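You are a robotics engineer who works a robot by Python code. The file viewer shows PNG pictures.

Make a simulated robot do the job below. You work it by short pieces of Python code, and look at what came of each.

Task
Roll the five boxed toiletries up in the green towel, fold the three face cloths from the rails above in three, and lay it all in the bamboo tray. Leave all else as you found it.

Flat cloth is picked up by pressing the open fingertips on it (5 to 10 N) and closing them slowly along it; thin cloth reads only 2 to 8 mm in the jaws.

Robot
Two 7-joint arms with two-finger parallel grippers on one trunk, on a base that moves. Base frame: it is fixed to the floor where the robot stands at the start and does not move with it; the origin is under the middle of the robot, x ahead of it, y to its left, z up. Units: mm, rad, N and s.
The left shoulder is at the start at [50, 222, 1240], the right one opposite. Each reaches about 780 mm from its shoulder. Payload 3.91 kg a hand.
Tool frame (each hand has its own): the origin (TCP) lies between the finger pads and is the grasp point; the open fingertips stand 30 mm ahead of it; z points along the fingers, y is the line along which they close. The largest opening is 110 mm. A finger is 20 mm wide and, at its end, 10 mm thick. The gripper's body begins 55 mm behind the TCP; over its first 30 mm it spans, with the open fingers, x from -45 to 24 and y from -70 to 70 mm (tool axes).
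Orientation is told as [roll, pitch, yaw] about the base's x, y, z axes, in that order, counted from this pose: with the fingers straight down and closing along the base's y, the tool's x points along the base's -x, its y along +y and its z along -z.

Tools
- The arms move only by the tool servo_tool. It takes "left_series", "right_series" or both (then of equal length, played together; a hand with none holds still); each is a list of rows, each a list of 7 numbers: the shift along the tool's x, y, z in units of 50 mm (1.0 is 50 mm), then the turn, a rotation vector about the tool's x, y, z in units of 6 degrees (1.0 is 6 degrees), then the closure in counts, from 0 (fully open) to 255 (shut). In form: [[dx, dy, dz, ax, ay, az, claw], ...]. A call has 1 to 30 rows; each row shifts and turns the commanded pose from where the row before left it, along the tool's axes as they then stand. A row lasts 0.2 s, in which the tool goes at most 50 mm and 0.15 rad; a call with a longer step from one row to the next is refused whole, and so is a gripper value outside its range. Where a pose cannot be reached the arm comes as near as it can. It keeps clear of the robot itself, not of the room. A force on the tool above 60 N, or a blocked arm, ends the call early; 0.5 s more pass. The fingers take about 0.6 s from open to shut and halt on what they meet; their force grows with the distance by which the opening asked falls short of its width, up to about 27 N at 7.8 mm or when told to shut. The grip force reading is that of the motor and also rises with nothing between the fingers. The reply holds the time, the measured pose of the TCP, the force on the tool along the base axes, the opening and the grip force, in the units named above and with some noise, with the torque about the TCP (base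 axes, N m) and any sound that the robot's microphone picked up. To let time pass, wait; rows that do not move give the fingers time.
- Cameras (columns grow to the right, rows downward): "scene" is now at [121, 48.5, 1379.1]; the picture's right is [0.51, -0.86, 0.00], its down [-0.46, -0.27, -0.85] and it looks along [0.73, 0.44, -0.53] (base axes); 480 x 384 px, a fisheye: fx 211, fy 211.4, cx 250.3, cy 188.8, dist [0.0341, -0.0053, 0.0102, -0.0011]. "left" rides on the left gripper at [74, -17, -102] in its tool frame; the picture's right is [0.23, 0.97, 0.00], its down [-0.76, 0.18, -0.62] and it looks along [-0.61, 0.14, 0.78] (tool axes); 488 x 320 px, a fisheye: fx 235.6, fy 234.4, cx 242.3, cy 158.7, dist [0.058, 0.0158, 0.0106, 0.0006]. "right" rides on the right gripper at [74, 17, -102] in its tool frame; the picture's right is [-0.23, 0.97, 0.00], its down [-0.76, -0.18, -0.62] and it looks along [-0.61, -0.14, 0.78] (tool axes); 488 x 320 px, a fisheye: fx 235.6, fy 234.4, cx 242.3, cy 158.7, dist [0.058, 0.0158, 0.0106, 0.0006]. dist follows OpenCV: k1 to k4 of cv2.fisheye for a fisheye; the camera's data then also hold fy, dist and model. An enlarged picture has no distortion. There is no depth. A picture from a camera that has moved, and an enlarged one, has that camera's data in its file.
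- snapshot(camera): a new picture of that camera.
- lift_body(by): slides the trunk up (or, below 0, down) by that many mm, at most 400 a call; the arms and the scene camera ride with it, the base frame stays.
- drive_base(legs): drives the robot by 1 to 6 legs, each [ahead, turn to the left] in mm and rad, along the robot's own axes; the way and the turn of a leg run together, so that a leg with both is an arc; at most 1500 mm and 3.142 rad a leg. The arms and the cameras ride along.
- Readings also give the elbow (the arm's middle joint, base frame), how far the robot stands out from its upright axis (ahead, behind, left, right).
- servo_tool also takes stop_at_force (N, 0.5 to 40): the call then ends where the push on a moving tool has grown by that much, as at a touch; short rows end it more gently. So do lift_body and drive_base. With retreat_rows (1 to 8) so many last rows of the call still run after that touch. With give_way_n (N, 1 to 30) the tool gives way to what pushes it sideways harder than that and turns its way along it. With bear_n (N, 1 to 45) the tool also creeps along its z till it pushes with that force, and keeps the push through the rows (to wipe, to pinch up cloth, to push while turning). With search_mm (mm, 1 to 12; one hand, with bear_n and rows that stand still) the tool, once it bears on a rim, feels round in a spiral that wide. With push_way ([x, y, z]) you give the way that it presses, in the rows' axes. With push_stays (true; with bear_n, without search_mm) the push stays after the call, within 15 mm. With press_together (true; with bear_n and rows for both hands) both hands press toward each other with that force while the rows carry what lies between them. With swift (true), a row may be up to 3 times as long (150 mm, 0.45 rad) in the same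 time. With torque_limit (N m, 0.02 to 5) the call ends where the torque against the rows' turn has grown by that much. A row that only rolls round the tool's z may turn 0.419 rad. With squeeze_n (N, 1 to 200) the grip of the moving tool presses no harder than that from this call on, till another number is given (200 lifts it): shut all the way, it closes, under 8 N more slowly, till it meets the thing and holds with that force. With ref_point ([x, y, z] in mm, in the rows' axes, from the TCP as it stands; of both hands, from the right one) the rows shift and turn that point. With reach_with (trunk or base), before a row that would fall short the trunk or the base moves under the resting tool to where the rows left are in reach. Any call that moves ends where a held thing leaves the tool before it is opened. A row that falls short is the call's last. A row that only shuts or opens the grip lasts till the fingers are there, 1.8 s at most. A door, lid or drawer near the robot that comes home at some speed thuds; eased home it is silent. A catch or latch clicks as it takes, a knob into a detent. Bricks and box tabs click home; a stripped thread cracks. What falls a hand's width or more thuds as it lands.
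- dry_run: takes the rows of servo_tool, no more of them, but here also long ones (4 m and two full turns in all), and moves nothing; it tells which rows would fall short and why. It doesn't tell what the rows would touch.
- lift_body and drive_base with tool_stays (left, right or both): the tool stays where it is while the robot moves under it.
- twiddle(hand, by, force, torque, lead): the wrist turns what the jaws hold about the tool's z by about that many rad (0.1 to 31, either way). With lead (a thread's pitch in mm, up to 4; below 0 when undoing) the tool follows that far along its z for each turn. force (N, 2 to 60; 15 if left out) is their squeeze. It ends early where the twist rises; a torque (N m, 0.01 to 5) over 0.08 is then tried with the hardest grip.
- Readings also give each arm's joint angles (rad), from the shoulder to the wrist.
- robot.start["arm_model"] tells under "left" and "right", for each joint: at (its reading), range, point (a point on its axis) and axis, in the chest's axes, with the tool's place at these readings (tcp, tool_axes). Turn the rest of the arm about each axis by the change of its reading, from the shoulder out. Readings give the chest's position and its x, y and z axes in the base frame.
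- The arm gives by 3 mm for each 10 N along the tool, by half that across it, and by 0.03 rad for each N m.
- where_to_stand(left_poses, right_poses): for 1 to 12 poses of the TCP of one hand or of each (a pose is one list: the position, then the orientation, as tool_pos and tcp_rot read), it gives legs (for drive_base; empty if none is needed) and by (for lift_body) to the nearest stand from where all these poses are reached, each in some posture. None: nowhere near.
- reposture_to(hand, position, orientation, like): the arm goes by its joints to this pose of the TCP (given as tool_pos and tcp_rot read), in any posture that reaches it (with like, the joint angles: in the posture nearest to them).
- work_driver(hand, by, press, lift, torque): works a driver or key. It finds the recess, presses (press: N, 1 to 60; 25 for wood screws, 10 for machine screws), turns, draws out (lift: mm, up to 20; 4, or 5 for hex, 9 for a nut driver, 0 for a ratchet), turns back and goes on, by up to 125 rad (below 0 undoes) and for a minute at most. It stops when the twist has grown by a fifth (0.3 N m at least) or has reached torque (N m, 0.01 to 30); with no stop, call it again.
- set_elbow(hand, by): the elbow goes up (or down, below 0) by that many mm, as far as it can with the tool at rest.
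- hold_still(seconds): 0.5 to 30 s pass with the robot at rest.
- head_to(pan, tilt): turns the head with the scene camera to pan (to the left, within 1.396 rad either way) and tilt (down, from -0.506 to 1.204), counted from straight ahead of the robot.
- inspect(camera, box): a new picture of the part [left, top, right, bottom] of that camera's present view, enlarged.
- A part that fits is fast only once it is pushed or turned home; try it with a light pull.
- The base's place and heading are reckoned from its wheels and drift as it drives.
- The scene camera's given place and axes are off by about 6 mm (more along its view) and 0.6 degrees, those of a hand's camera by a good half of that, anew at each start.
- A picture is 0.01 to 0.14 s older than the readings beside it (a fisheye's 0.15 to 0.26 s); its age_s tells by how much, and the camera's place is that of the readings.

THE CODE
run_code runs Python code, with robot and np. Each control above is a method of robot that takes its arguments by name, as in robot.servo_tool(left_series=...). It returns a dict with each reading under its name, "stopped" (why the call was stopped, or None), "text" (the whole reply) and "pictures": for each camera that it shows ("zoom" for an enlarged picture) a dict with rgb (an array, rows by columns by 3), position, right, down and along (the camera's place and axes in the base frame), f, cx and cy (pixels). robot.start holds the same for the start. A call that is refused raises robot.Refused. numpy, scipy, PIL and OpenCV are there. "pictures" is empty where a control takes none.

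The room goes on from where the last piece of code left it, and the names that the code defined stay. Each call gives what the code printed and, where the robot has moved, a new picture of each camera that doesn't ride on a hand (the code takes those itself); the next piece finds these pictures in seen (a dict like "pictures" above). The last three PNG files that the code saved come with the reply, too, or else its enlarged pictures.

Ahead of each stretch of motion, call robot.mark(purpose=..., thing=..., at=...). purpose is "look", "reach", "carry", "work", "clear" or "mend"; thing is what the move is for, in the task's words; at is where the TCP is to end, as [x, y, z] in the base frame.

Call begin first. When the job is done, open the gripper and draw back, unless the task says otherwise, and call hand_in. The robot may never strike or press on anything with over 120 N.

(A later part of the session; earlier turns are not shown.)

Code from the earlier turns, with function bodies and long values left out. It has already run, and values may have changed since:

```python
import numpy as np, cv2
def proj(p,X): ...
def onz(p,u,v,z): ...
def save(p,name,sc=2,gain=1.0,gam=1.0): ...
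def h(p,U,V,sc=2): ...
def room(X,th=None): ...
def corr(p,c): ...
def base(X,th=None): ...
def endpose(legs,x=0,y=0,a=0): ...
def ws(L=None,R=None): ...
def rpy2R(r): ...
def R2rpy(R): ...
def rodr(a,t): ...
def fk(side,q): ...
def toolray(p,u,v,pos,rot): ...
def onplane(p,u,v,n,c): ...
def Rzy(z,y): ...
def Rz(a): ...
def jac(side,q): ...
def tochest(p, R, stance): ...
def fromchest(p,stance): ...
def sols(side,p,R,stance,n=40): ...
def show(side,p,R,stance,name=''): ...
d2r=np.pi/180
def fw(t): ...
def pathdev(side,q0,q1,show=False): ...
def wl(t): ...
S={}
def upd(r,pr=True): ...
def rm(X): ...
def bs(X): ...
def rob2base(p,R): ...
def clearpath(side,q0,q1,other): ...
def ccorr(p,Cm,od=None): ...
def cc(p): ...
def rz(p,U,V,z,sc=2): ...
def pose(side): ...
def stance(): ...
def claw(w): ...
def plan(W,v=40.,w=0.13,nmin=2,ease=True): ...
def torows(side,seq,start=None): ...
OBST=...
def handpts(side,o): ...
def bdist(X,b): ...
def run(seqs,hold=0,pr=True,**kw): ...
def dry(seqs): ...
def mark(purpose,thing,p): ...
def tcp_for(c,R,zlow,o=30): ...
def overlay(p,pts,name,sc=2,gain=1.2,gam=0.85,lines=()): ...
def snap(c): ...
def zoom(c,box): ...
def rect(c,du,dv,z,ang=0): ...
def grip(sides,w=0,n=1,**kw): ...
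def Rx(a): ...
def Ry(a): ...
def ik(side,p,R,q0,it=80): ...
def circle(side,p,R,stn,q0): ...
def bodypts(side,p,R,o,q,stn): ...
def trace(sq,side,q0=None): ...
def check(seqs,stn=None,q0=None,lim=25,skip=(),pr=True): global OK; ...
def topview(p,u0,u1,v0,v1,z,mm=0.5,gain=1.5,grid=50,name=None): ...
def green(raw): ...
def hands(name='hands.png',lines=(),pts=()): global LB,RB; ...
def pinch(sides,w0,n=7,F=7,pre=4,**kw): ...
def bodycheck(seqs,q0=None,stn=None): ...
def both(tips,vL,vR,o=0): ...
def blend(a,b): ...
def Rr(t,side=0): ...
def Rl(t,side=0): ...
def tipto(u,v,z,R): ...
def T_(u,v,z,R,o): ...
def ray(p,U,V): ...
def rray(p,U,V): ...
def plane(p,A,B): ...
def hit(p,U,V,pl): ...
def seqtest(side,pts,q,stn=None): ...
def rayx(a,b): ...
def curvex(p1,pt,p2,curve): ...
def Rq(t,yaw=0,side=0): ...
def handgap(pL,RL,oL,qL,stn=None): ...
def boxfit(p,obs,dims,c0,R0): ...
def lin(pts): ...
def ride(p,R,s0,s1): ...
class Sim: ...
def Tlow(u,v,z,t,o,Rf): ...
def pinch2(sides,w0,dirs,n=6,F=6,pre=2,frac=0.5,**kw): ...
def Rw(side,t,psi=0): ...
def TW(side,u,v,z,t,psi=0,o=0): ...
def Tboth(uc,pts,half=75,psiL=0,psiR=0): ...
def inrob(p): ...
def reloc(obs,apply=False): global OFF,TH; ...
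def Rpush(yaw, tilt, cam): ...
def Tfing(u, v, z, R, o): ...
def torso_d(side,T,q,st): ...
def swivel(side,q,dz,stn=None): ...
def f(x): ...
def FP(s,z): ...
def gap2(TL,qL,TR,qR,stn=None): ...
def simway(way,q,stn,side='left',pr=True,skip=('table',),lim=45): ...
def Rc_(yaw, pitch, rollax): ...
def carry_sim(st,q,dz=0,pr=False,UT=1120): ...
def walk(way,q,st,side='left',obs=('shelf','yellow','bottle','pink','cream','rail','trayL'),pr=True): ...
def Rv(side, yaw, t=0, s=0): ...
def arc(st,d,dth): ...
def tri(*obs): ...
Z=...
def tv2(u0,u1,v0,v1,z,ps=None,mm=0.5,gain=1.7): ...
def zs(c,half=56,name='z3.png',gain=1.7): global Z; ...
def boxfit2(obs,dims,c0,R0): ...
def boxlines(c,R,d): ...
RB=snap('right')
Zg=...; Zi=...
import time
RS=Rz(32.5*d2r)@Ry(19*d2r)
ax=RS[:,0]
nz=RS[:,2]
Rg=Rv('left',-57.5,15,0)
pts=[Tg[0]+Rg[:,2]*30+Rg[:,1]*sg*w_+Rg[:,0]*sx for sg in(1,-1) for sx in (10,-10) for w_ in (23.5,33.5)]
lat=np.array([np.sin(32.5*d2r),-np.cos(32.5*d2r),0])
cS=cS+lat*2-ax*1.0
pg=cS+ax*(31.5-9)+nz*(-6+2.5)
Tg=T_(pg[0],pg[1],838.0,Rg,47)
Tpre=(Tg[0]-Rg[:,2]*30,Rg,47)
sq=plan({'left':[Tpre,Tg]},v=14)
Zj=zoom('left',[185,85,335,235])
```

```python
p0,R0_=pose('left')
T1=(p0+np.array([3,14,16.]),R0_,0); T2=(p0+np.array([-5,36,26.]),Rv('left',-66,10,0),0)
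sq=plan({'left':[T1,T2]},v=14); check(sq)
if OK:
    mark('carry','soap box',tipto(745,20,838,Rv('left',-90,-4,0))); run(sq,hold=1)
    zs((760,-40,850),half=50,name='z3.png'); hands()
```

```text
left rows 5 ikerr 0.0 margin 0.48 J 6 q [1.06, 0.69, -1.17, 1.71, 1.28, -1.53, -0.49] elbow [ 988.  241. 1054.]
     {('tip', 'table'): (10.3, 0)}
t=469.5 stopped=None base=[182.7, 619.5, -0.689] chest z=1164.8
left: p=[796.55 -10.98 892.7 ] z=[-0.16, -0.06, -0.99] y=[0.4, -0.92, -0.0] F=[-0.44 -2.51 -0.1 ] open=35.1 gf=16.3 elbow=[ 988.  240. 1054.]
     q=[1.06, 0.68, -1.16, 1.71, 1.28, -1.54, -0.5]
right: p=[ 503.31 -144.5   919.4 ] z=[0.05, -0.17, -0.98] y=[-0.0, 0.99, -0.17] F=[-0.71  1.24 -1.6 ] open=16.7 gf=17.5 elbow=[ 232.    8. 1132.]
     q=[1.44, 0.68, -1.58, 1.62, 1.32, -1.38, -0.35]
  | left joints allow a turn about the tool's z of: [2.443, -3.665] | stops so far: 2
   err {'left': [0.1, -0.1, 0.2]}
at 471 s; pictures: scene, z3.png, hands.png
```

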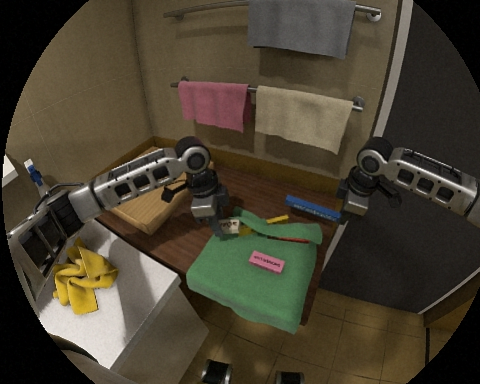

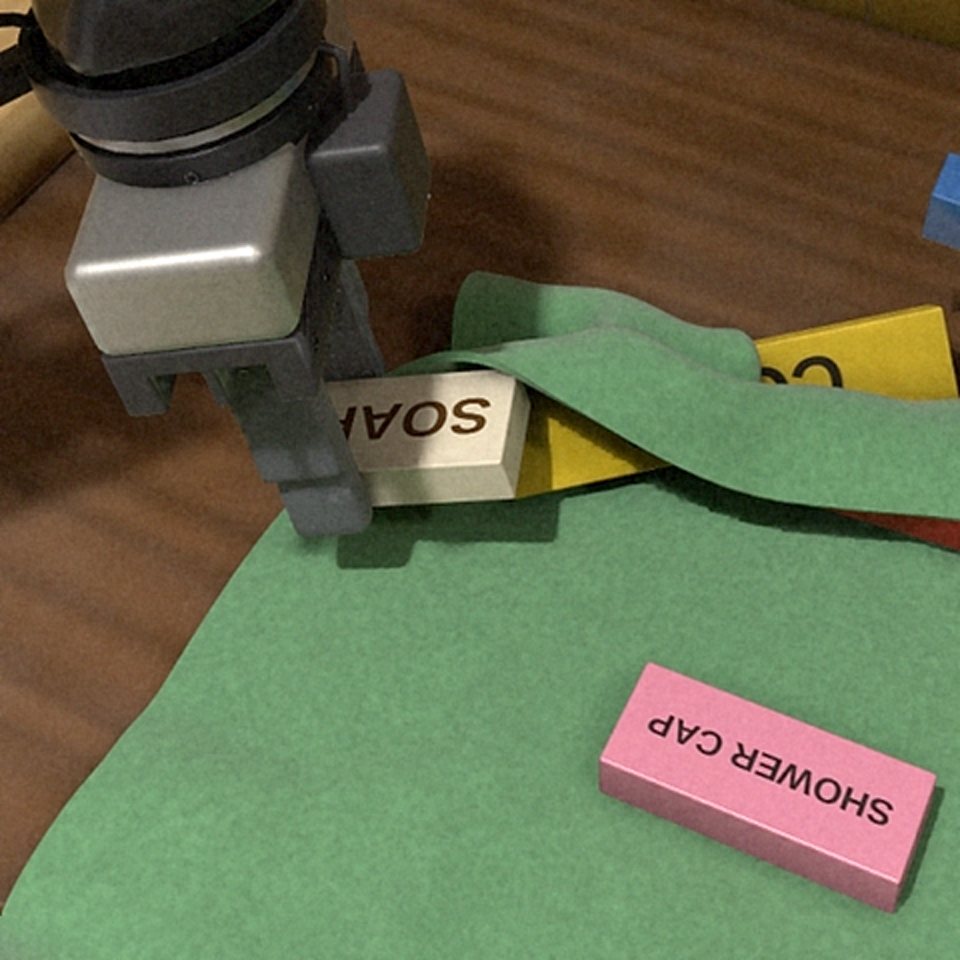

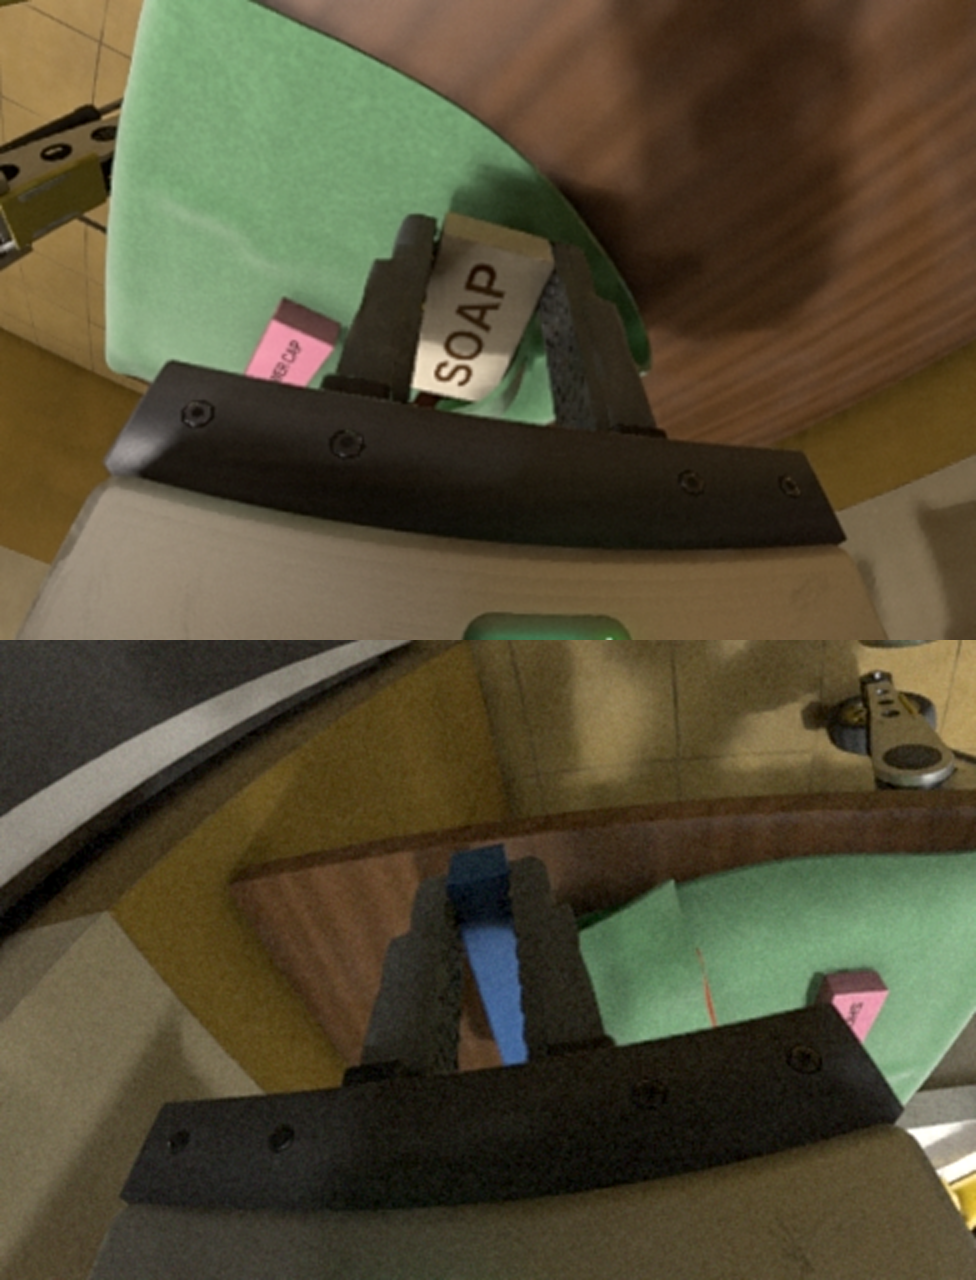

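```python
print('comb far corner now',rz(Z,940,308,843), 'before',rz(Zg,750,204,843))
Z1=Z
zs((680,-90,840),half=50,name='z3.png'); Z2=Z
topview(snap('scene'),500,860,-220,160,838,mm=0.4,gain=1.7,name='tv.png')
```

```text
comb far corner now [ 658.82 -160.45  843.  ] before [ 663.63 -156.22  843.  ]
at 471 s; pictures: z3.png, tv.png
```

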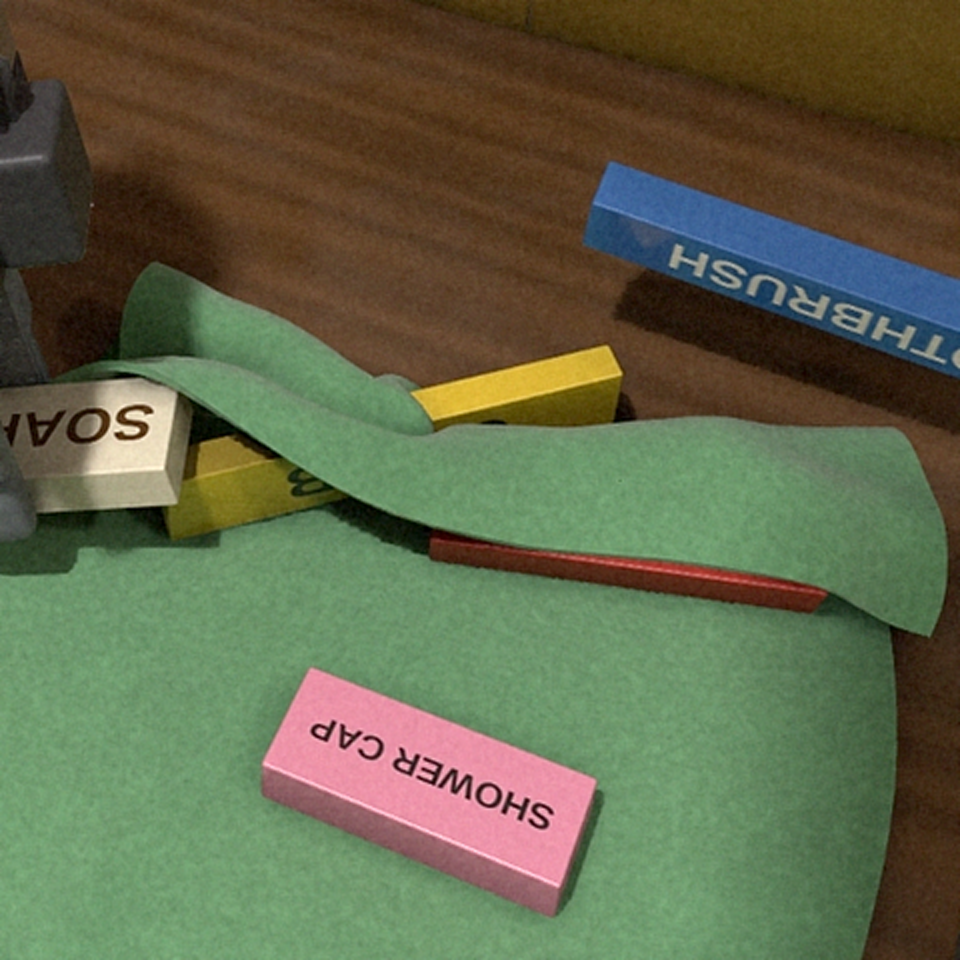

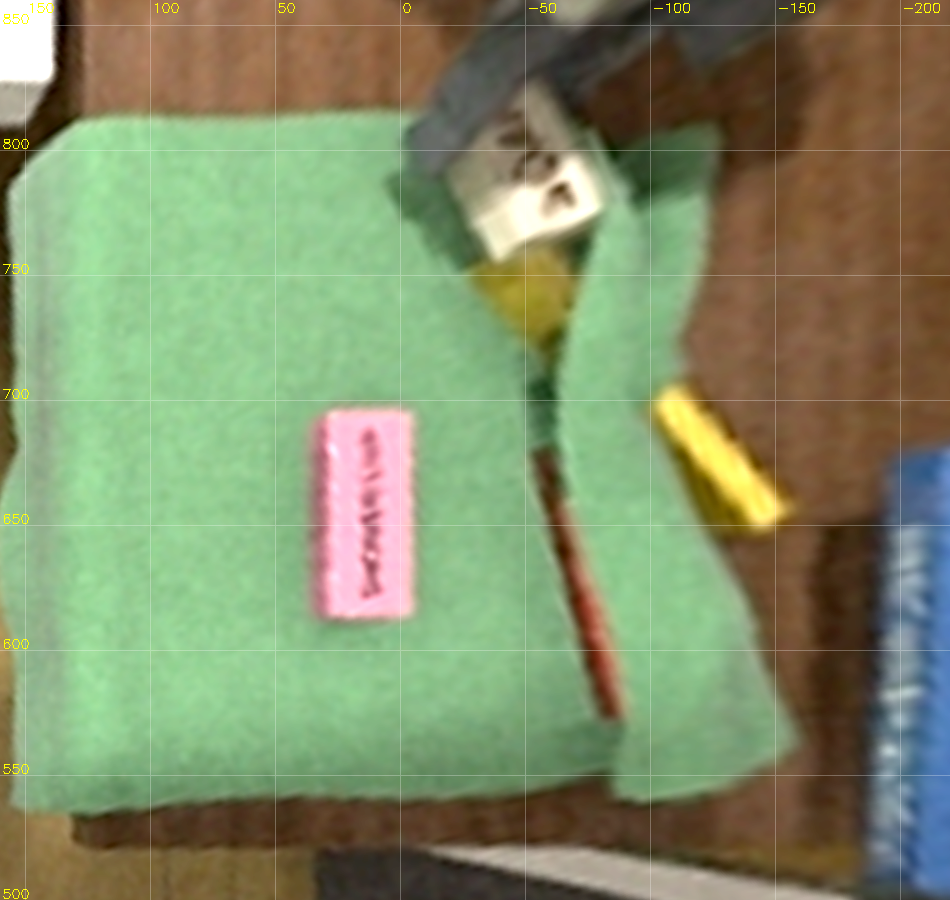

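```python
zs((700,-95,845),half=28,name='z3.png',gain=1.9); Z3=Z
hands()
```

```text
at 471 s; pictures: z3.png, hands.png
```

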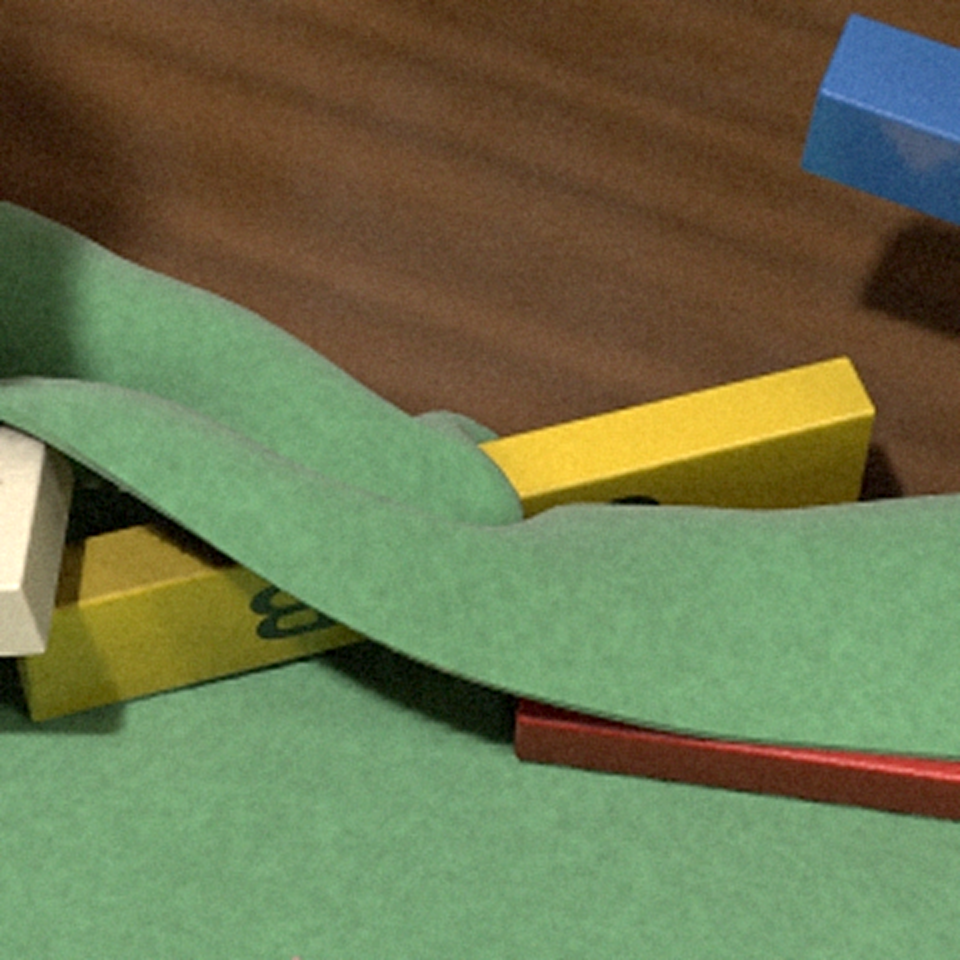

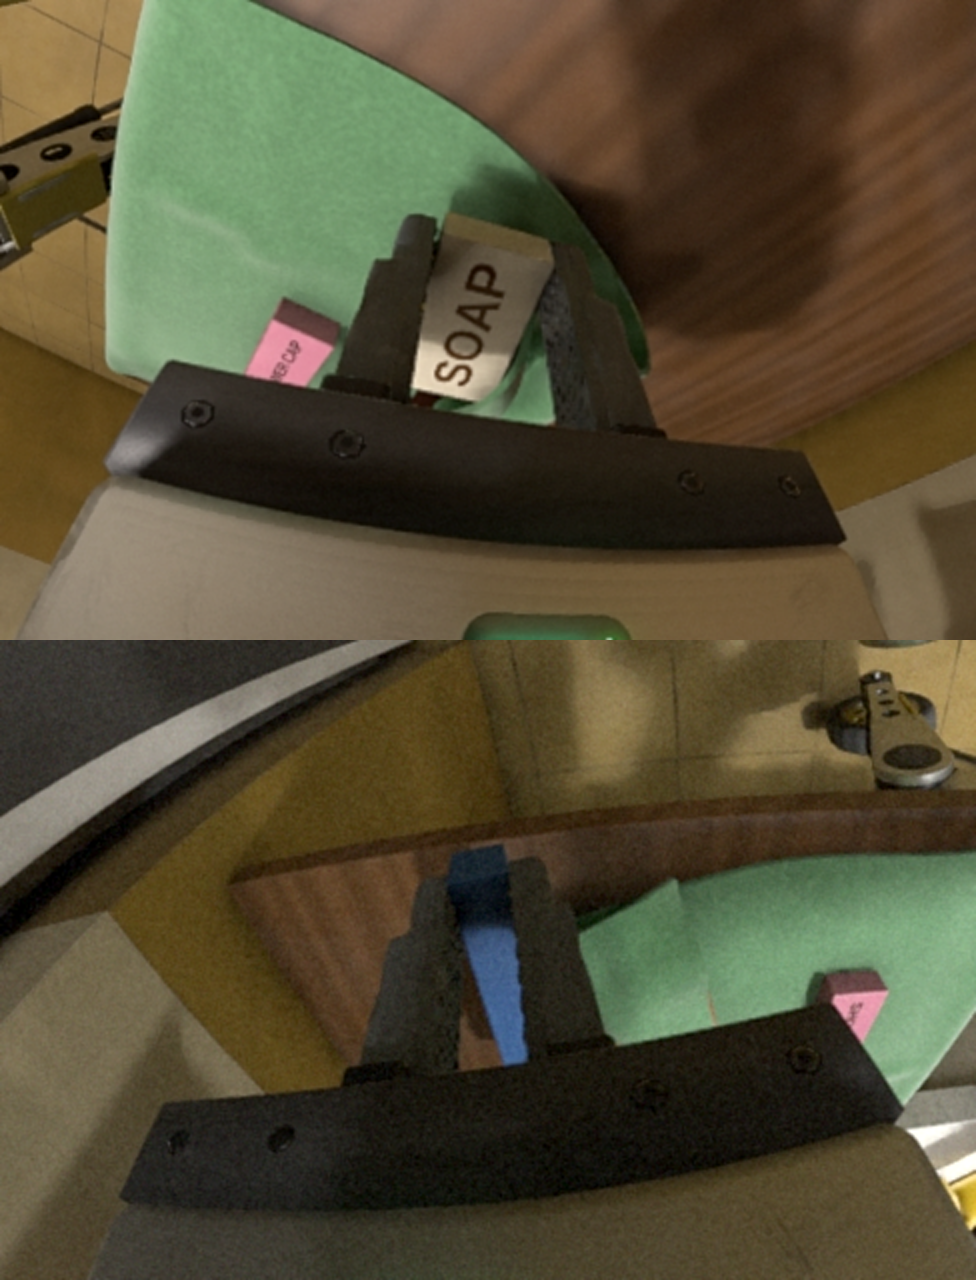

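```python
print('cap top corners',[rz(Z2,U,V,846.5).round(1).tolist() for U,V in [(311,667),(597,780),(559,885),(263,765)]])
dK=(140,28.5,11)
# comb: local x along length (+u), y across width, z thickness (printed face)
obs=[((-1,-1,1),Z3,873,408),((-1,-1,-1),Z3,847,357),((1,1,1),Z3,33,720)]
for zt in (856,858,860): print(zt,rz(Z3,873,408,zt).round(1),rz(Z3,847,357,zt-2).round(1),rz(Z3,60,606,zt+3).round(1))
print(rz(Z3,33,720,833),rz(Z3,365,640,833), rz(Z3,33,720,838))
print(pose('left'),pose('right'))
print(OBST)
```

```text
cap top corners [[691.7, 1.9, 846.5], [611.6, 1.8, 846.5], [611.9, 32.7, 846.5], [691.3, 33.7, 846.5]]
856 [ 644.1 -127.1  856. ] [ 651.6 -138.2  854. ] [746.2 -32.3 859. ]
858 [ 643.8 -125.3  858. ] [ 651.3 -136.3  856. ] [745.4 -30.8 861. ]
860 [ 643.5 -123.4  860. ] [ 651.  -134.4  858. ] [744.7 -29.4 863. ]
[749.78 -28.56 833.  ] [708.04 -65.2  833.  ] [747.95 -25.26 838.  ]
(array([796.55, -10.98, 892.7 ]), array([[ 0.9 ,  0.4 , -0.16],
       [ 0.4 , -0.92, -0.06],
       [-0.17, -0.  , -0.99]])) (array([ 503.31, -144.5 ,  919.4 ]), array([[-1.  , -0.  ,  0.05],
       [-0.01,  0.99, -0.17],
       [-0.05, -0.17, -0.98]]))
{'wall': ([485, -900, 0], [1400, -313, 2500]), 'door': ([-500, -900, 0], [430, -402, 2500]), 'table': ([518, -313, 800], [1330, 124, 830]), 'cream': ([562, -272, 1020], [820, -236, 1163]), 'pink': ([838, -272, 1018], [1095, -236, 1163]), 'grey': ([586, -272, 1256], [845, -236, 1396]), 'rail': ([530, -313, 1138], [1120, -243, 1160]), 'rail2': ([530, -313, 1371], [1120, -243, 1392]), 'counter': ([830, 139, 0], [1330, 2000, 829]), 'trayN': ([970, -264, 830], [979, 82, 870]), 'trayL': ([970, 73, 830], [1301, 82, 870]), 'trayR': ([970, -264, 830], [1301, -255, 870]), 'bottle': ([1180, 130, 828], [1300, 260, 1100]), 'yellow': ([930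, 170, 828], [1100, 380, 890]), 'shelf': ([1030, 258, 1146], [1340, 800, 1180]), 'farwall': ([1312, -900, 0], [1500, 2000, 2500])}
at 471 s; pictures: none, as the robot has not moved
```

```python
RB0_=Rv('right',-90,0,0)
W=[T_(535,-70,886,Rv('right',-90,0,4),0),T_(580,-4,872,RB0_,0),T_(599,-2,857,RB0_,0)]
sq=plan({'right':W},v=[30,28,16]); r_=check(sq)
print(gap2(pose('left')+(35,),np.array(S['left_joint angles']),sq['right'][-1],r_['right']))
if OK:
    mark('carry','toothbrush box',tipto(599,-8,838,RB0_)); run(sq,hold=1); time.sleep(0.3)
    zs((680,-30,840),half=50,name='z3.png'); hands()
```

```text
right rows 9 ikerr 0.0 margin 0.5 J 6 q [1.36, 0.4, -1.62, 1.77, 1.36, -1.49, 0.08] elbow [ 312.   -5. 1105.]
     {}
(115, 'box', 'box')
t=473.0 stopped=None base=[182.7, 619.5, -0.689] chest z=1164.5
left: p=[796.85 -11.07 892.7 ] z=[-0.16, -0.07, -0.98] y=[0.4, -0.91, -0.0] F=[ 0.42 -2.51  0.9 ] open=35.1 gf=15.8 elbow=[ 988.  240. 1054.]
     q=[1.06, 0.68, -1.16, 1.71, 1.28, -1.53, -0.49]
right: p=[599.04  -1.88 888.  ] z=[-0.0, 0.0, -1.0] y=[-0.0, 1.0, 0.0] F=[-4.3   1.71  2.4 ] open=16.7 gf=17.7 elbow=[ 312.   -5. 1106.]
     q=[1.36, 0.4, -1.61, 1.77, 1.36, -1.49, 0.07]
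  | right joints allow a turn about the tool's z of: [2.967, -2.967] | stops so far: 2
   err {'right': [0.0, 0.1, 1.0]}
at 475 s; pictures: scene, z3.png, hands.png
```

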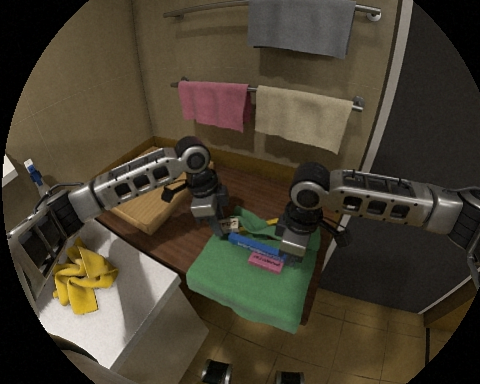

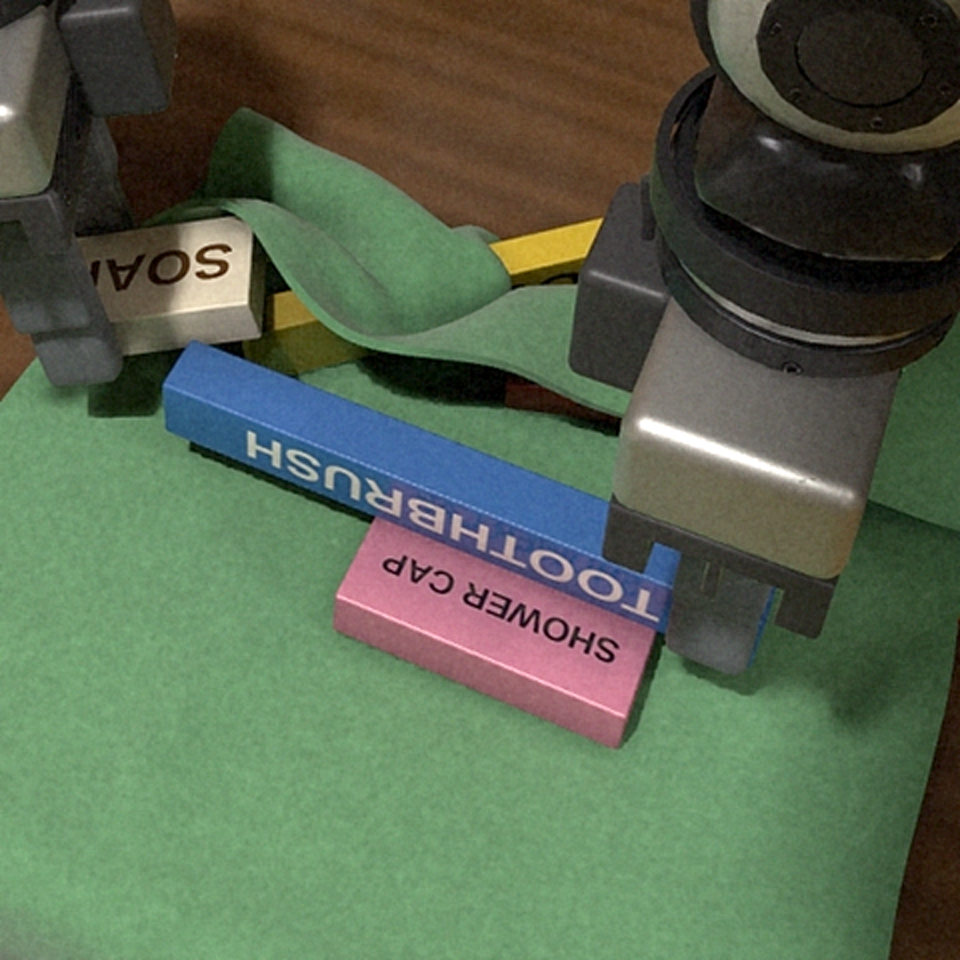

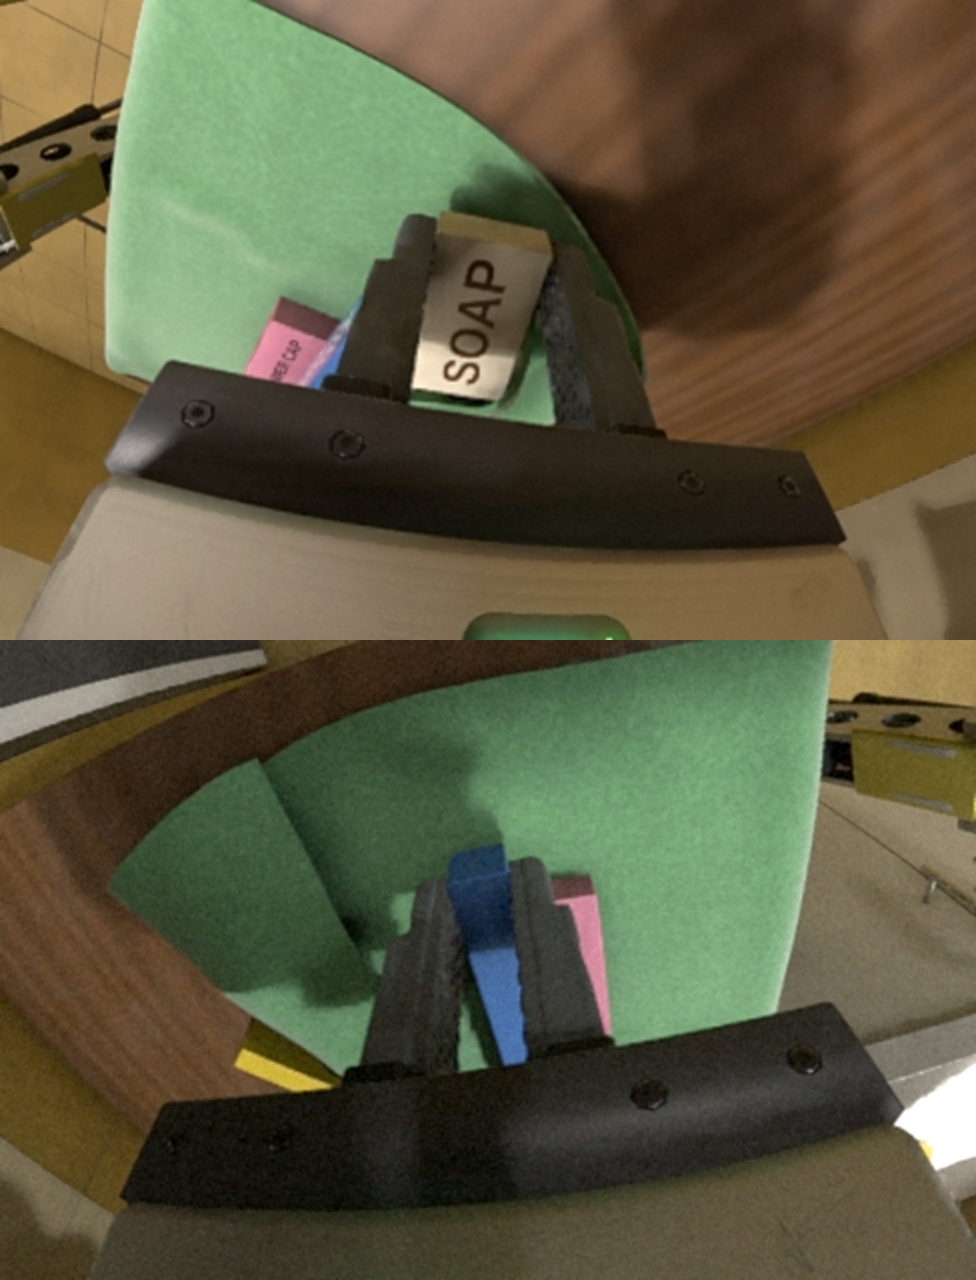

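```python
Z4=Z
print('cap near -u top',rz(RB,598,255,846.5).round(1),'bottom',rz(RB,591,236,833).round(1), tri((RB,598,255),(Z4,625,712)))
print('cap scene',[rz(Z4,U,V,846.5).round(1).tolist() for U,V in [(336,598),(625,712)]])
for z in (866,870,874): print(z,'brush +u top near',rz(Z4,163,388,z).round(1),'far',rz(Z4,190,342,z).round(1),' bottom',rz(Z4,167,428,z-21).round(1))
for z in (870,874): print(z,'brush near finger top near',rz(Z4,672,590,z).round(1))
Zk=zoom('right',[190,80,330,220]); overlay(Zk,[],'a.png',gain=1.8)
print('comb far end',tri((RB,236,421),(Z3,847,357)),tri((RB,241,409),(Z3,873,408)))
```

```text
cap near -u top [614.5  36.5 846.5] bottom [614.1  36.6 833. ] (array([612.7,  35.1, 851.3]), np.float64(1.3))
cap scene [[693.6, 33.2, 846.5], [614.0, 31.4, 846.5]]
866 brush +u top near [760.    5.2 866. ] far [760.8 -12.2 866. ]  bottom [761.    3.7 845. ]
870 brush +u top near [758.4   7.7 870. ] far [759.1  -9.5 870. ]  bottom [759.4   6.2 849. ]
874 brush +u top near [756.7  10.3 874. ] far [757.5  -6.8 874. ]  bottom [757.7   8.6 853. ]
870 brush near finger top near [611.5   8.5 870. ]
874 brush near finger top near [611.3  11.  874. ]
comb far end (array([ 649.5, -125.4,  867.3]), np.float64(0.2)) (array([ 642.5, -117.3,  867.1]), np.float64(0.3))
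at 478 s; pictures: a.png
```

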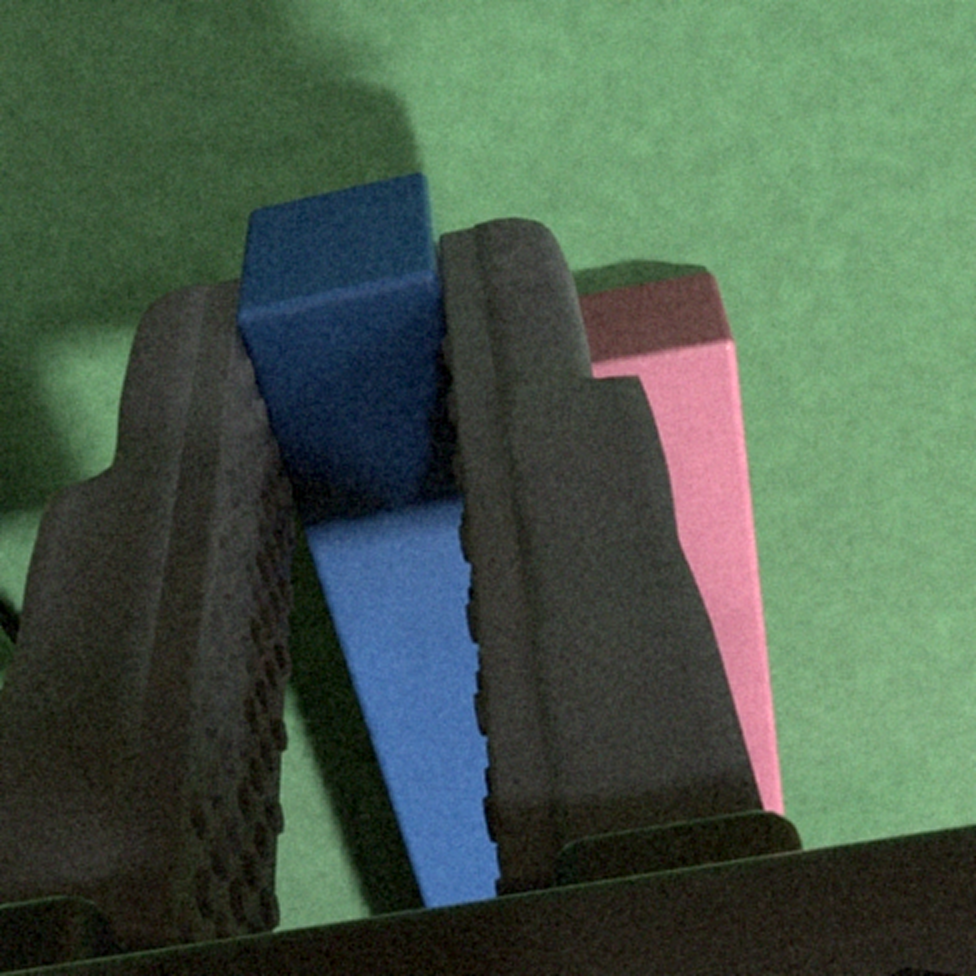

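```python
sq=plan({'right':[T_(599,-7,853,RB0_,0),T_(599,-7,838.3,RB0_,0)]},v=9); r_=check(sq)
RK=Rv('right',-47,0,0)
way=[T_(599,-7,838.3,RB0_,24),T_(598,-9,872,RB0_,26),T_(615,-80,900,Rv('right',-65,0,0),26),T_(640,-132,893,RK,24),T_(653,-116,848,RK,24),T_(590,-175,856,Rv('right',-47,0,0),0)]
q=walk(way,r_['right'],stance(),'right',obs=('cream','wall','rail','table'))
if OK:
    run(sq,hold=1); grip(['right'],24,2); 
    print(S['right_opening'] if 'right_opening' in S else [k for k in S if k.startswith('right')])
```

```text
right rows 4 ikerr 0.0001 margin 0.52 J 6 q [1.33, 0.39, -1.64, 1.73, 1.33, -1.45, 0.05] elbow [ 313.   -3. 1097.]
     {('tip', 'table'): (8.3, 3)}
   [598.  -9. 872.] m 0.5 J 6 e 0.0 [1.39, 0.41, -1.59, 1.76, 1.39, -1.51, 0.06] [ 310.   -6. 1113.] {'table': (25, 'tip')}
   [615. -80. 900.] m 0.48 J 6 e 0.0 [1.46, 0.32, -1.57, 1.45, 1.47, -1.53, -0.61] [ 335.  -10. 1134.] {'table': (49, 'tip')}
   [ 640. -132.  893.] m 0.49 J 6 e 0.0 [1.47, 0.17, -1.57, 1.09, 1.49, -1.51, -1.13] [ 381.   -6. 1133.] {'table': (63, 'tip'), 'cream': (45, 'cam'), 'rail': (68, 'wrist')}
   [ 653. -116.  848.] m 0.53 J 2 e 0.0 [1.39, 0.13, -1.61, 1.08, 1.44, -1.43, -1.1] [ 392.   -1. 1110.] {'table': (18, 'tip'), 'cream': (54, 'cam')}
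   [ 590. -175.  856.] m 0.57 J 6 e 0.0 [1.41, 0.24, -1.59, 0.98, 1.47, -1.44, -1.31] [ 359.   -6. 1117.] {'table': (21, 'tip'), 'cream': (15, 'wrist'), 'rail': (46, 'wrist')}
t=482.0 stopped=None base=[182.7, 619.5, -0.687] chest z=1164.6
left: p=[796.67 -10.46 892.7 ] z=[-0.16, -0.07, -0.98] y=[0.4, -0.91, -0.0] F=[-0.13 -0.52  1.2 ] open=35.1 gf=15.7 elbow=[ 988.  240. 1054.]
     q=[1.06, 0.68, -1.16, 1.71, 1.28, -1.53, -0.5]
right: p=[600.51  -8.08 872.4 ] z=[0.01, -0.01, -1.0] y=[0.01, 1.0, -0.01] F=[ 1.04 -0.61 10.5 ] open=17.0 gf=18.0 elbow=[ 312.   -3. 1098.]
     q=[1.34, 0.4, -1.63, 1.74, 1.32, -1.46, 0.07]
  | right joints allow a turn about the tool's z of: [3.142, -2.967] | stops so far: 2
   err {'right': [1.5, -1.1, 4.1]}
24.0
at 484 s; pictures: scene
```

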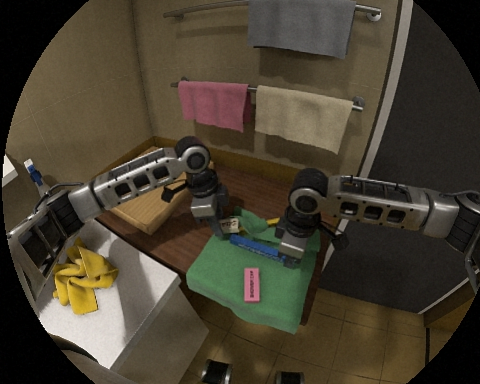

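```python
zs((660,20,840),half=60,name='z3.png'); hands(); Z5=Z
upd(robot.snapshot(camera='scene'),False) if False else None
print(pose('right'))
```

```text
(array([600.66,  -8.56, 873.3 ]), array([[-1.  ,  0.01,  0.01],
       [ 0.01,  1.  , -0.01],
       [-0.01, -0.01, -1.  ]]))
at 487 s; pictures: z3.png, hands.png
```

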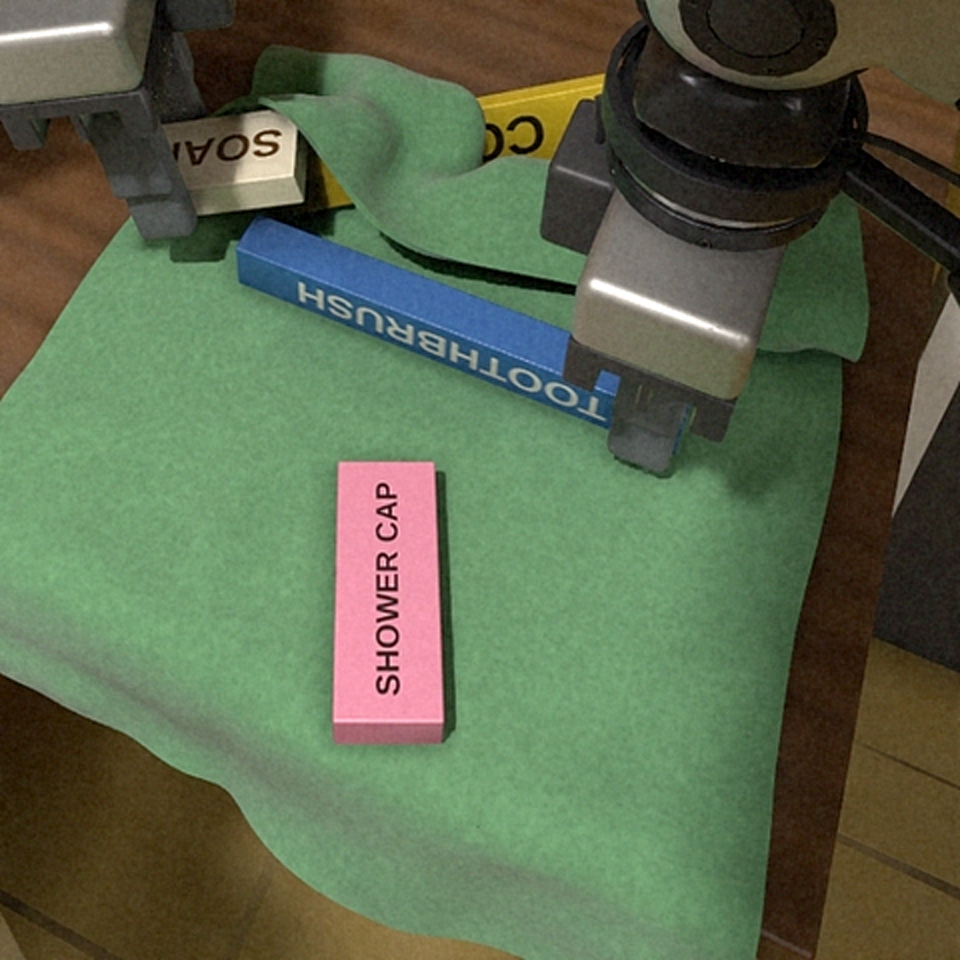

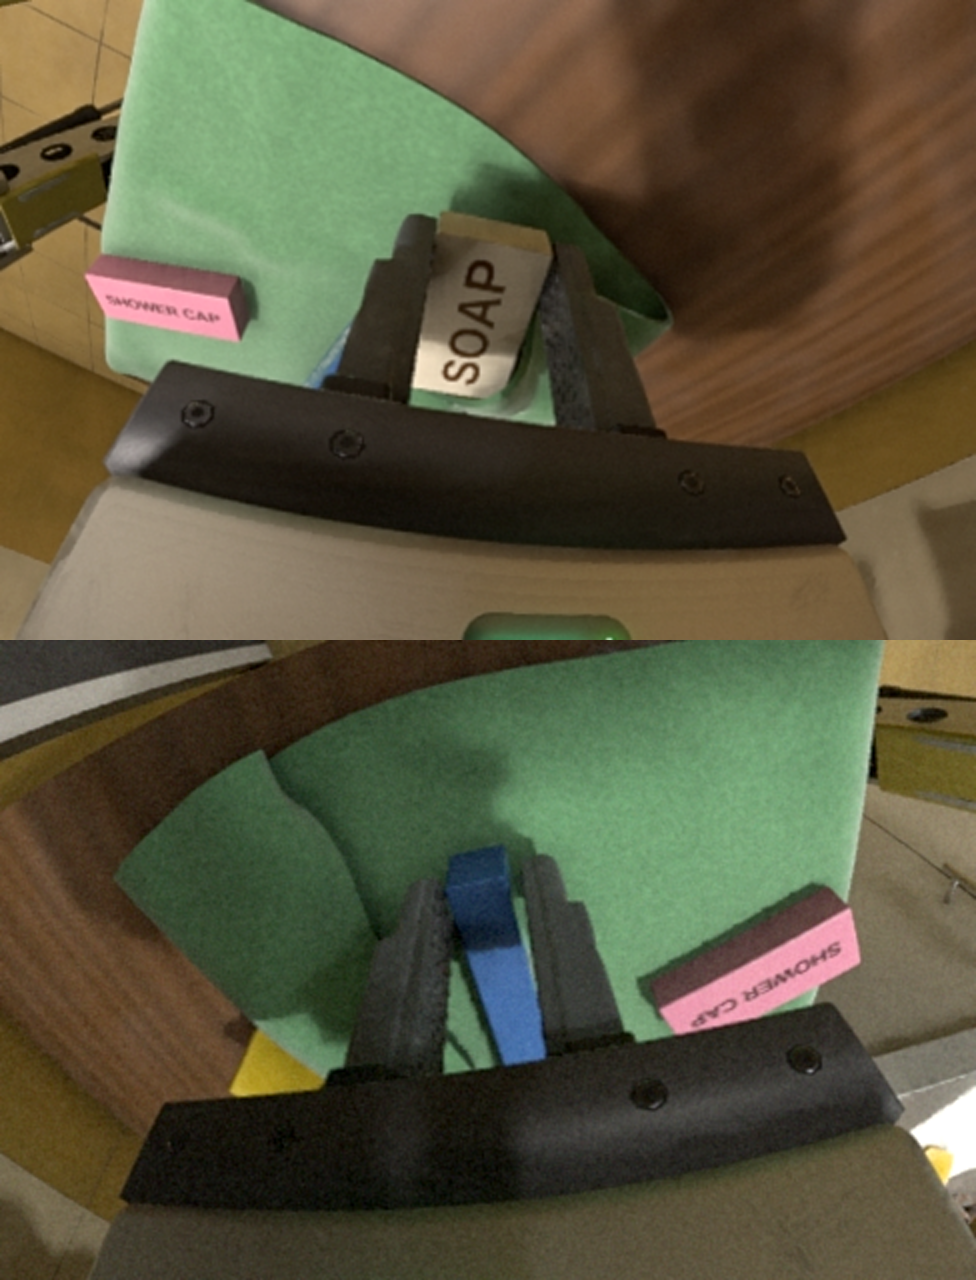

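```python
print(S['right_force'] if 'right_force' in S else [k for k in S if k.startswith('right')])
W=[T_(600,-8,872,RB0_,27),T_(612,-70,900,Rv('right',-66,0,0),38),T_(632,-128,900,RK,44)]
sq=plan({'right':W},v=[22,35,30]); r_=check(sq)
print(gap2(pose('left')+(35,),np.array(S['left_joint angles']),sq['right'][-1],r_['right']))
if OK:
    mark('reach','comb box',tipto(653,-116,845,RK)); run(sq,hold=1); time.sleep(0.3)
    zs((690,-80,840),half=50,name='z3.png'); hands()
```

```text
['right_tool_pos', 'right_tcp_rot', 'right_wrist_force', 'right_ft_torque', 'right_opening', 'right_gripper_force', 'right_joint angles', 'right_elbow', "right joints allow a turn about the tool's z of", 'right_mean force']
right rows 9 ikerr 0.0 margin 0.47 J 6 q [1.47, 0.21, -1.56, 1.15, 1.49, -1.52, -1.11] elbow [ 370.   -8. 1136.]
     {('tip', 'table'): (24.1, 0)}
(121, 'box', 'box')
t=489.3 stopped=None base=[182.7, 619.5, -0.689] chest z=1164.4
left: p=[796.6 -10.9 892.5] z=[-0.16, -0.07, -0.98] y=[0.4, -0.91, -0.0] F=[0.07 0.44 1.1 ] open=35.1 gf=15.5 elbow=[ 988.  240. 1053.]
     q=[1.06, 0.68, -1.16, 1.71, 1.28, -1.54, -0.5]
right: p=[ 631.23 -127.39  922.8 ] z=[-0.0, 0.01, -1.0] y=[-0.68, 0.73, 0.01] F=[-0.85  2.08 -1.  ] open=44.8 gf=0.0 elbow=[ 370.   -8. 1129.]
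     q=[1.45, 0.21, -1.54, 1.15, 1.47, -1.53, -1.12]
  | right joints allow a turn about the tool's z of: [4.189, -1.745] | stops so far: 2
   err {'right': [-0.8, 0.6, -7.2]}
at 491 s; pictures: scene, z3.png, hands.png
```

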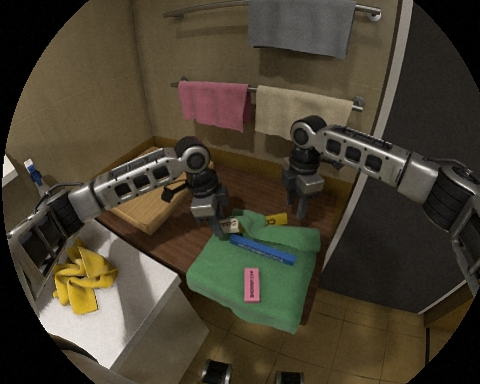

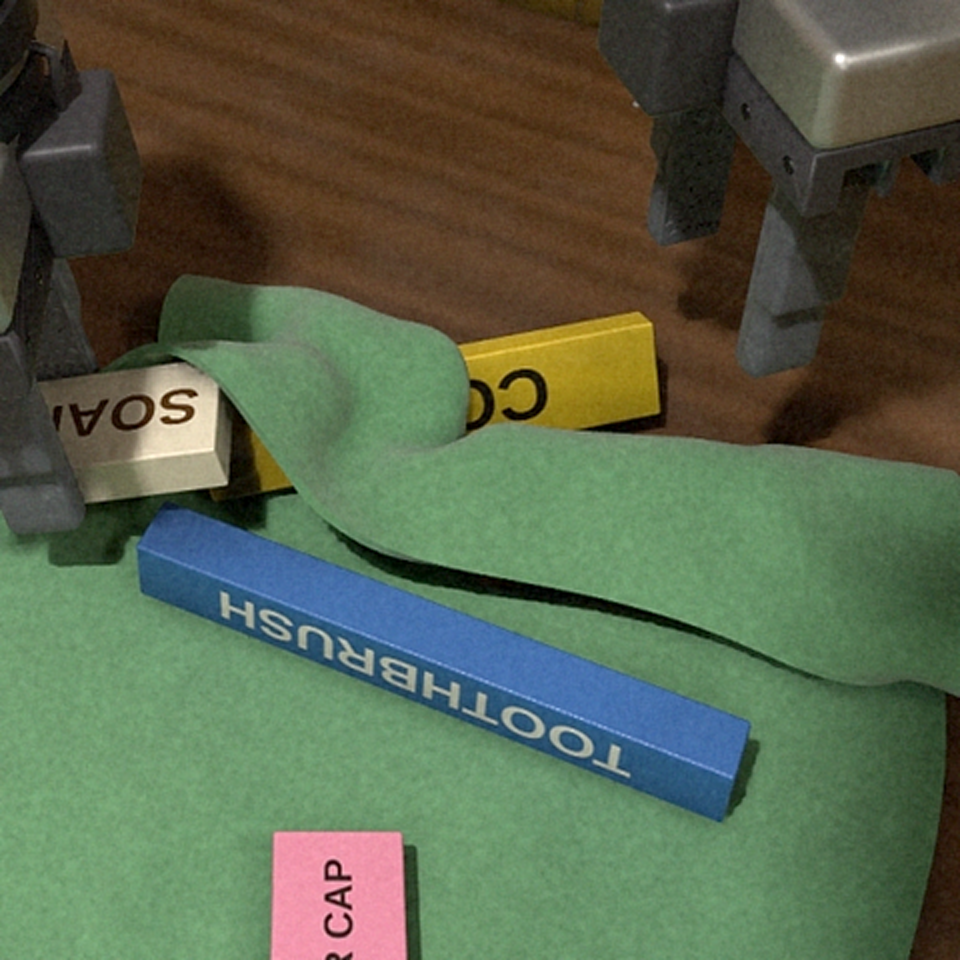

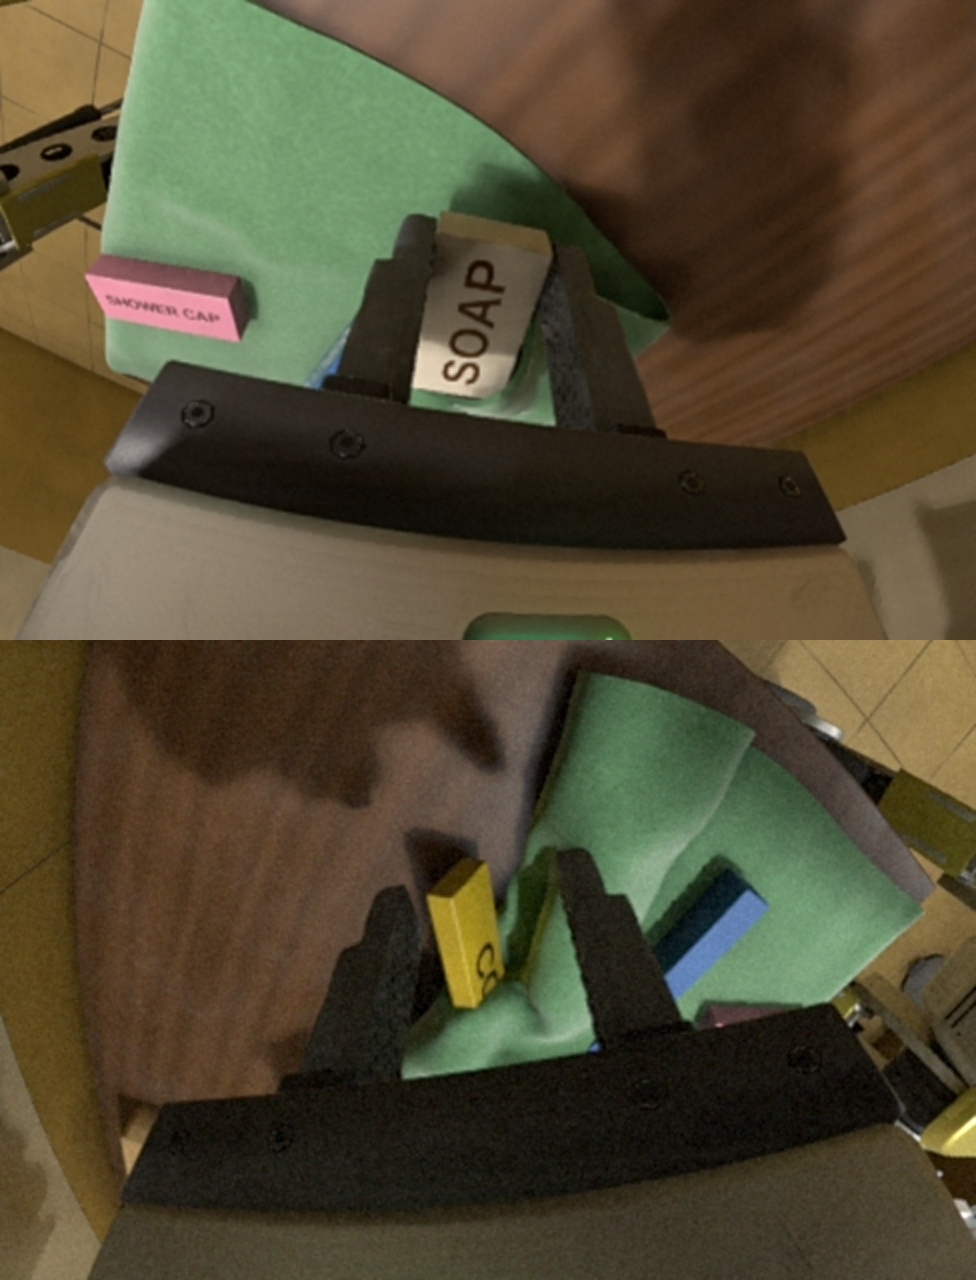

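```python
Zr=zoom('right',[180,80,300,200]); overlay(Zr,[],'a.png',gain=1.9)
zs((680,-100,850),half=28,name='z3.png',gain=1.9); Z6=Z
```

```text
at 494 s; pictures: a.png, z3.png
```

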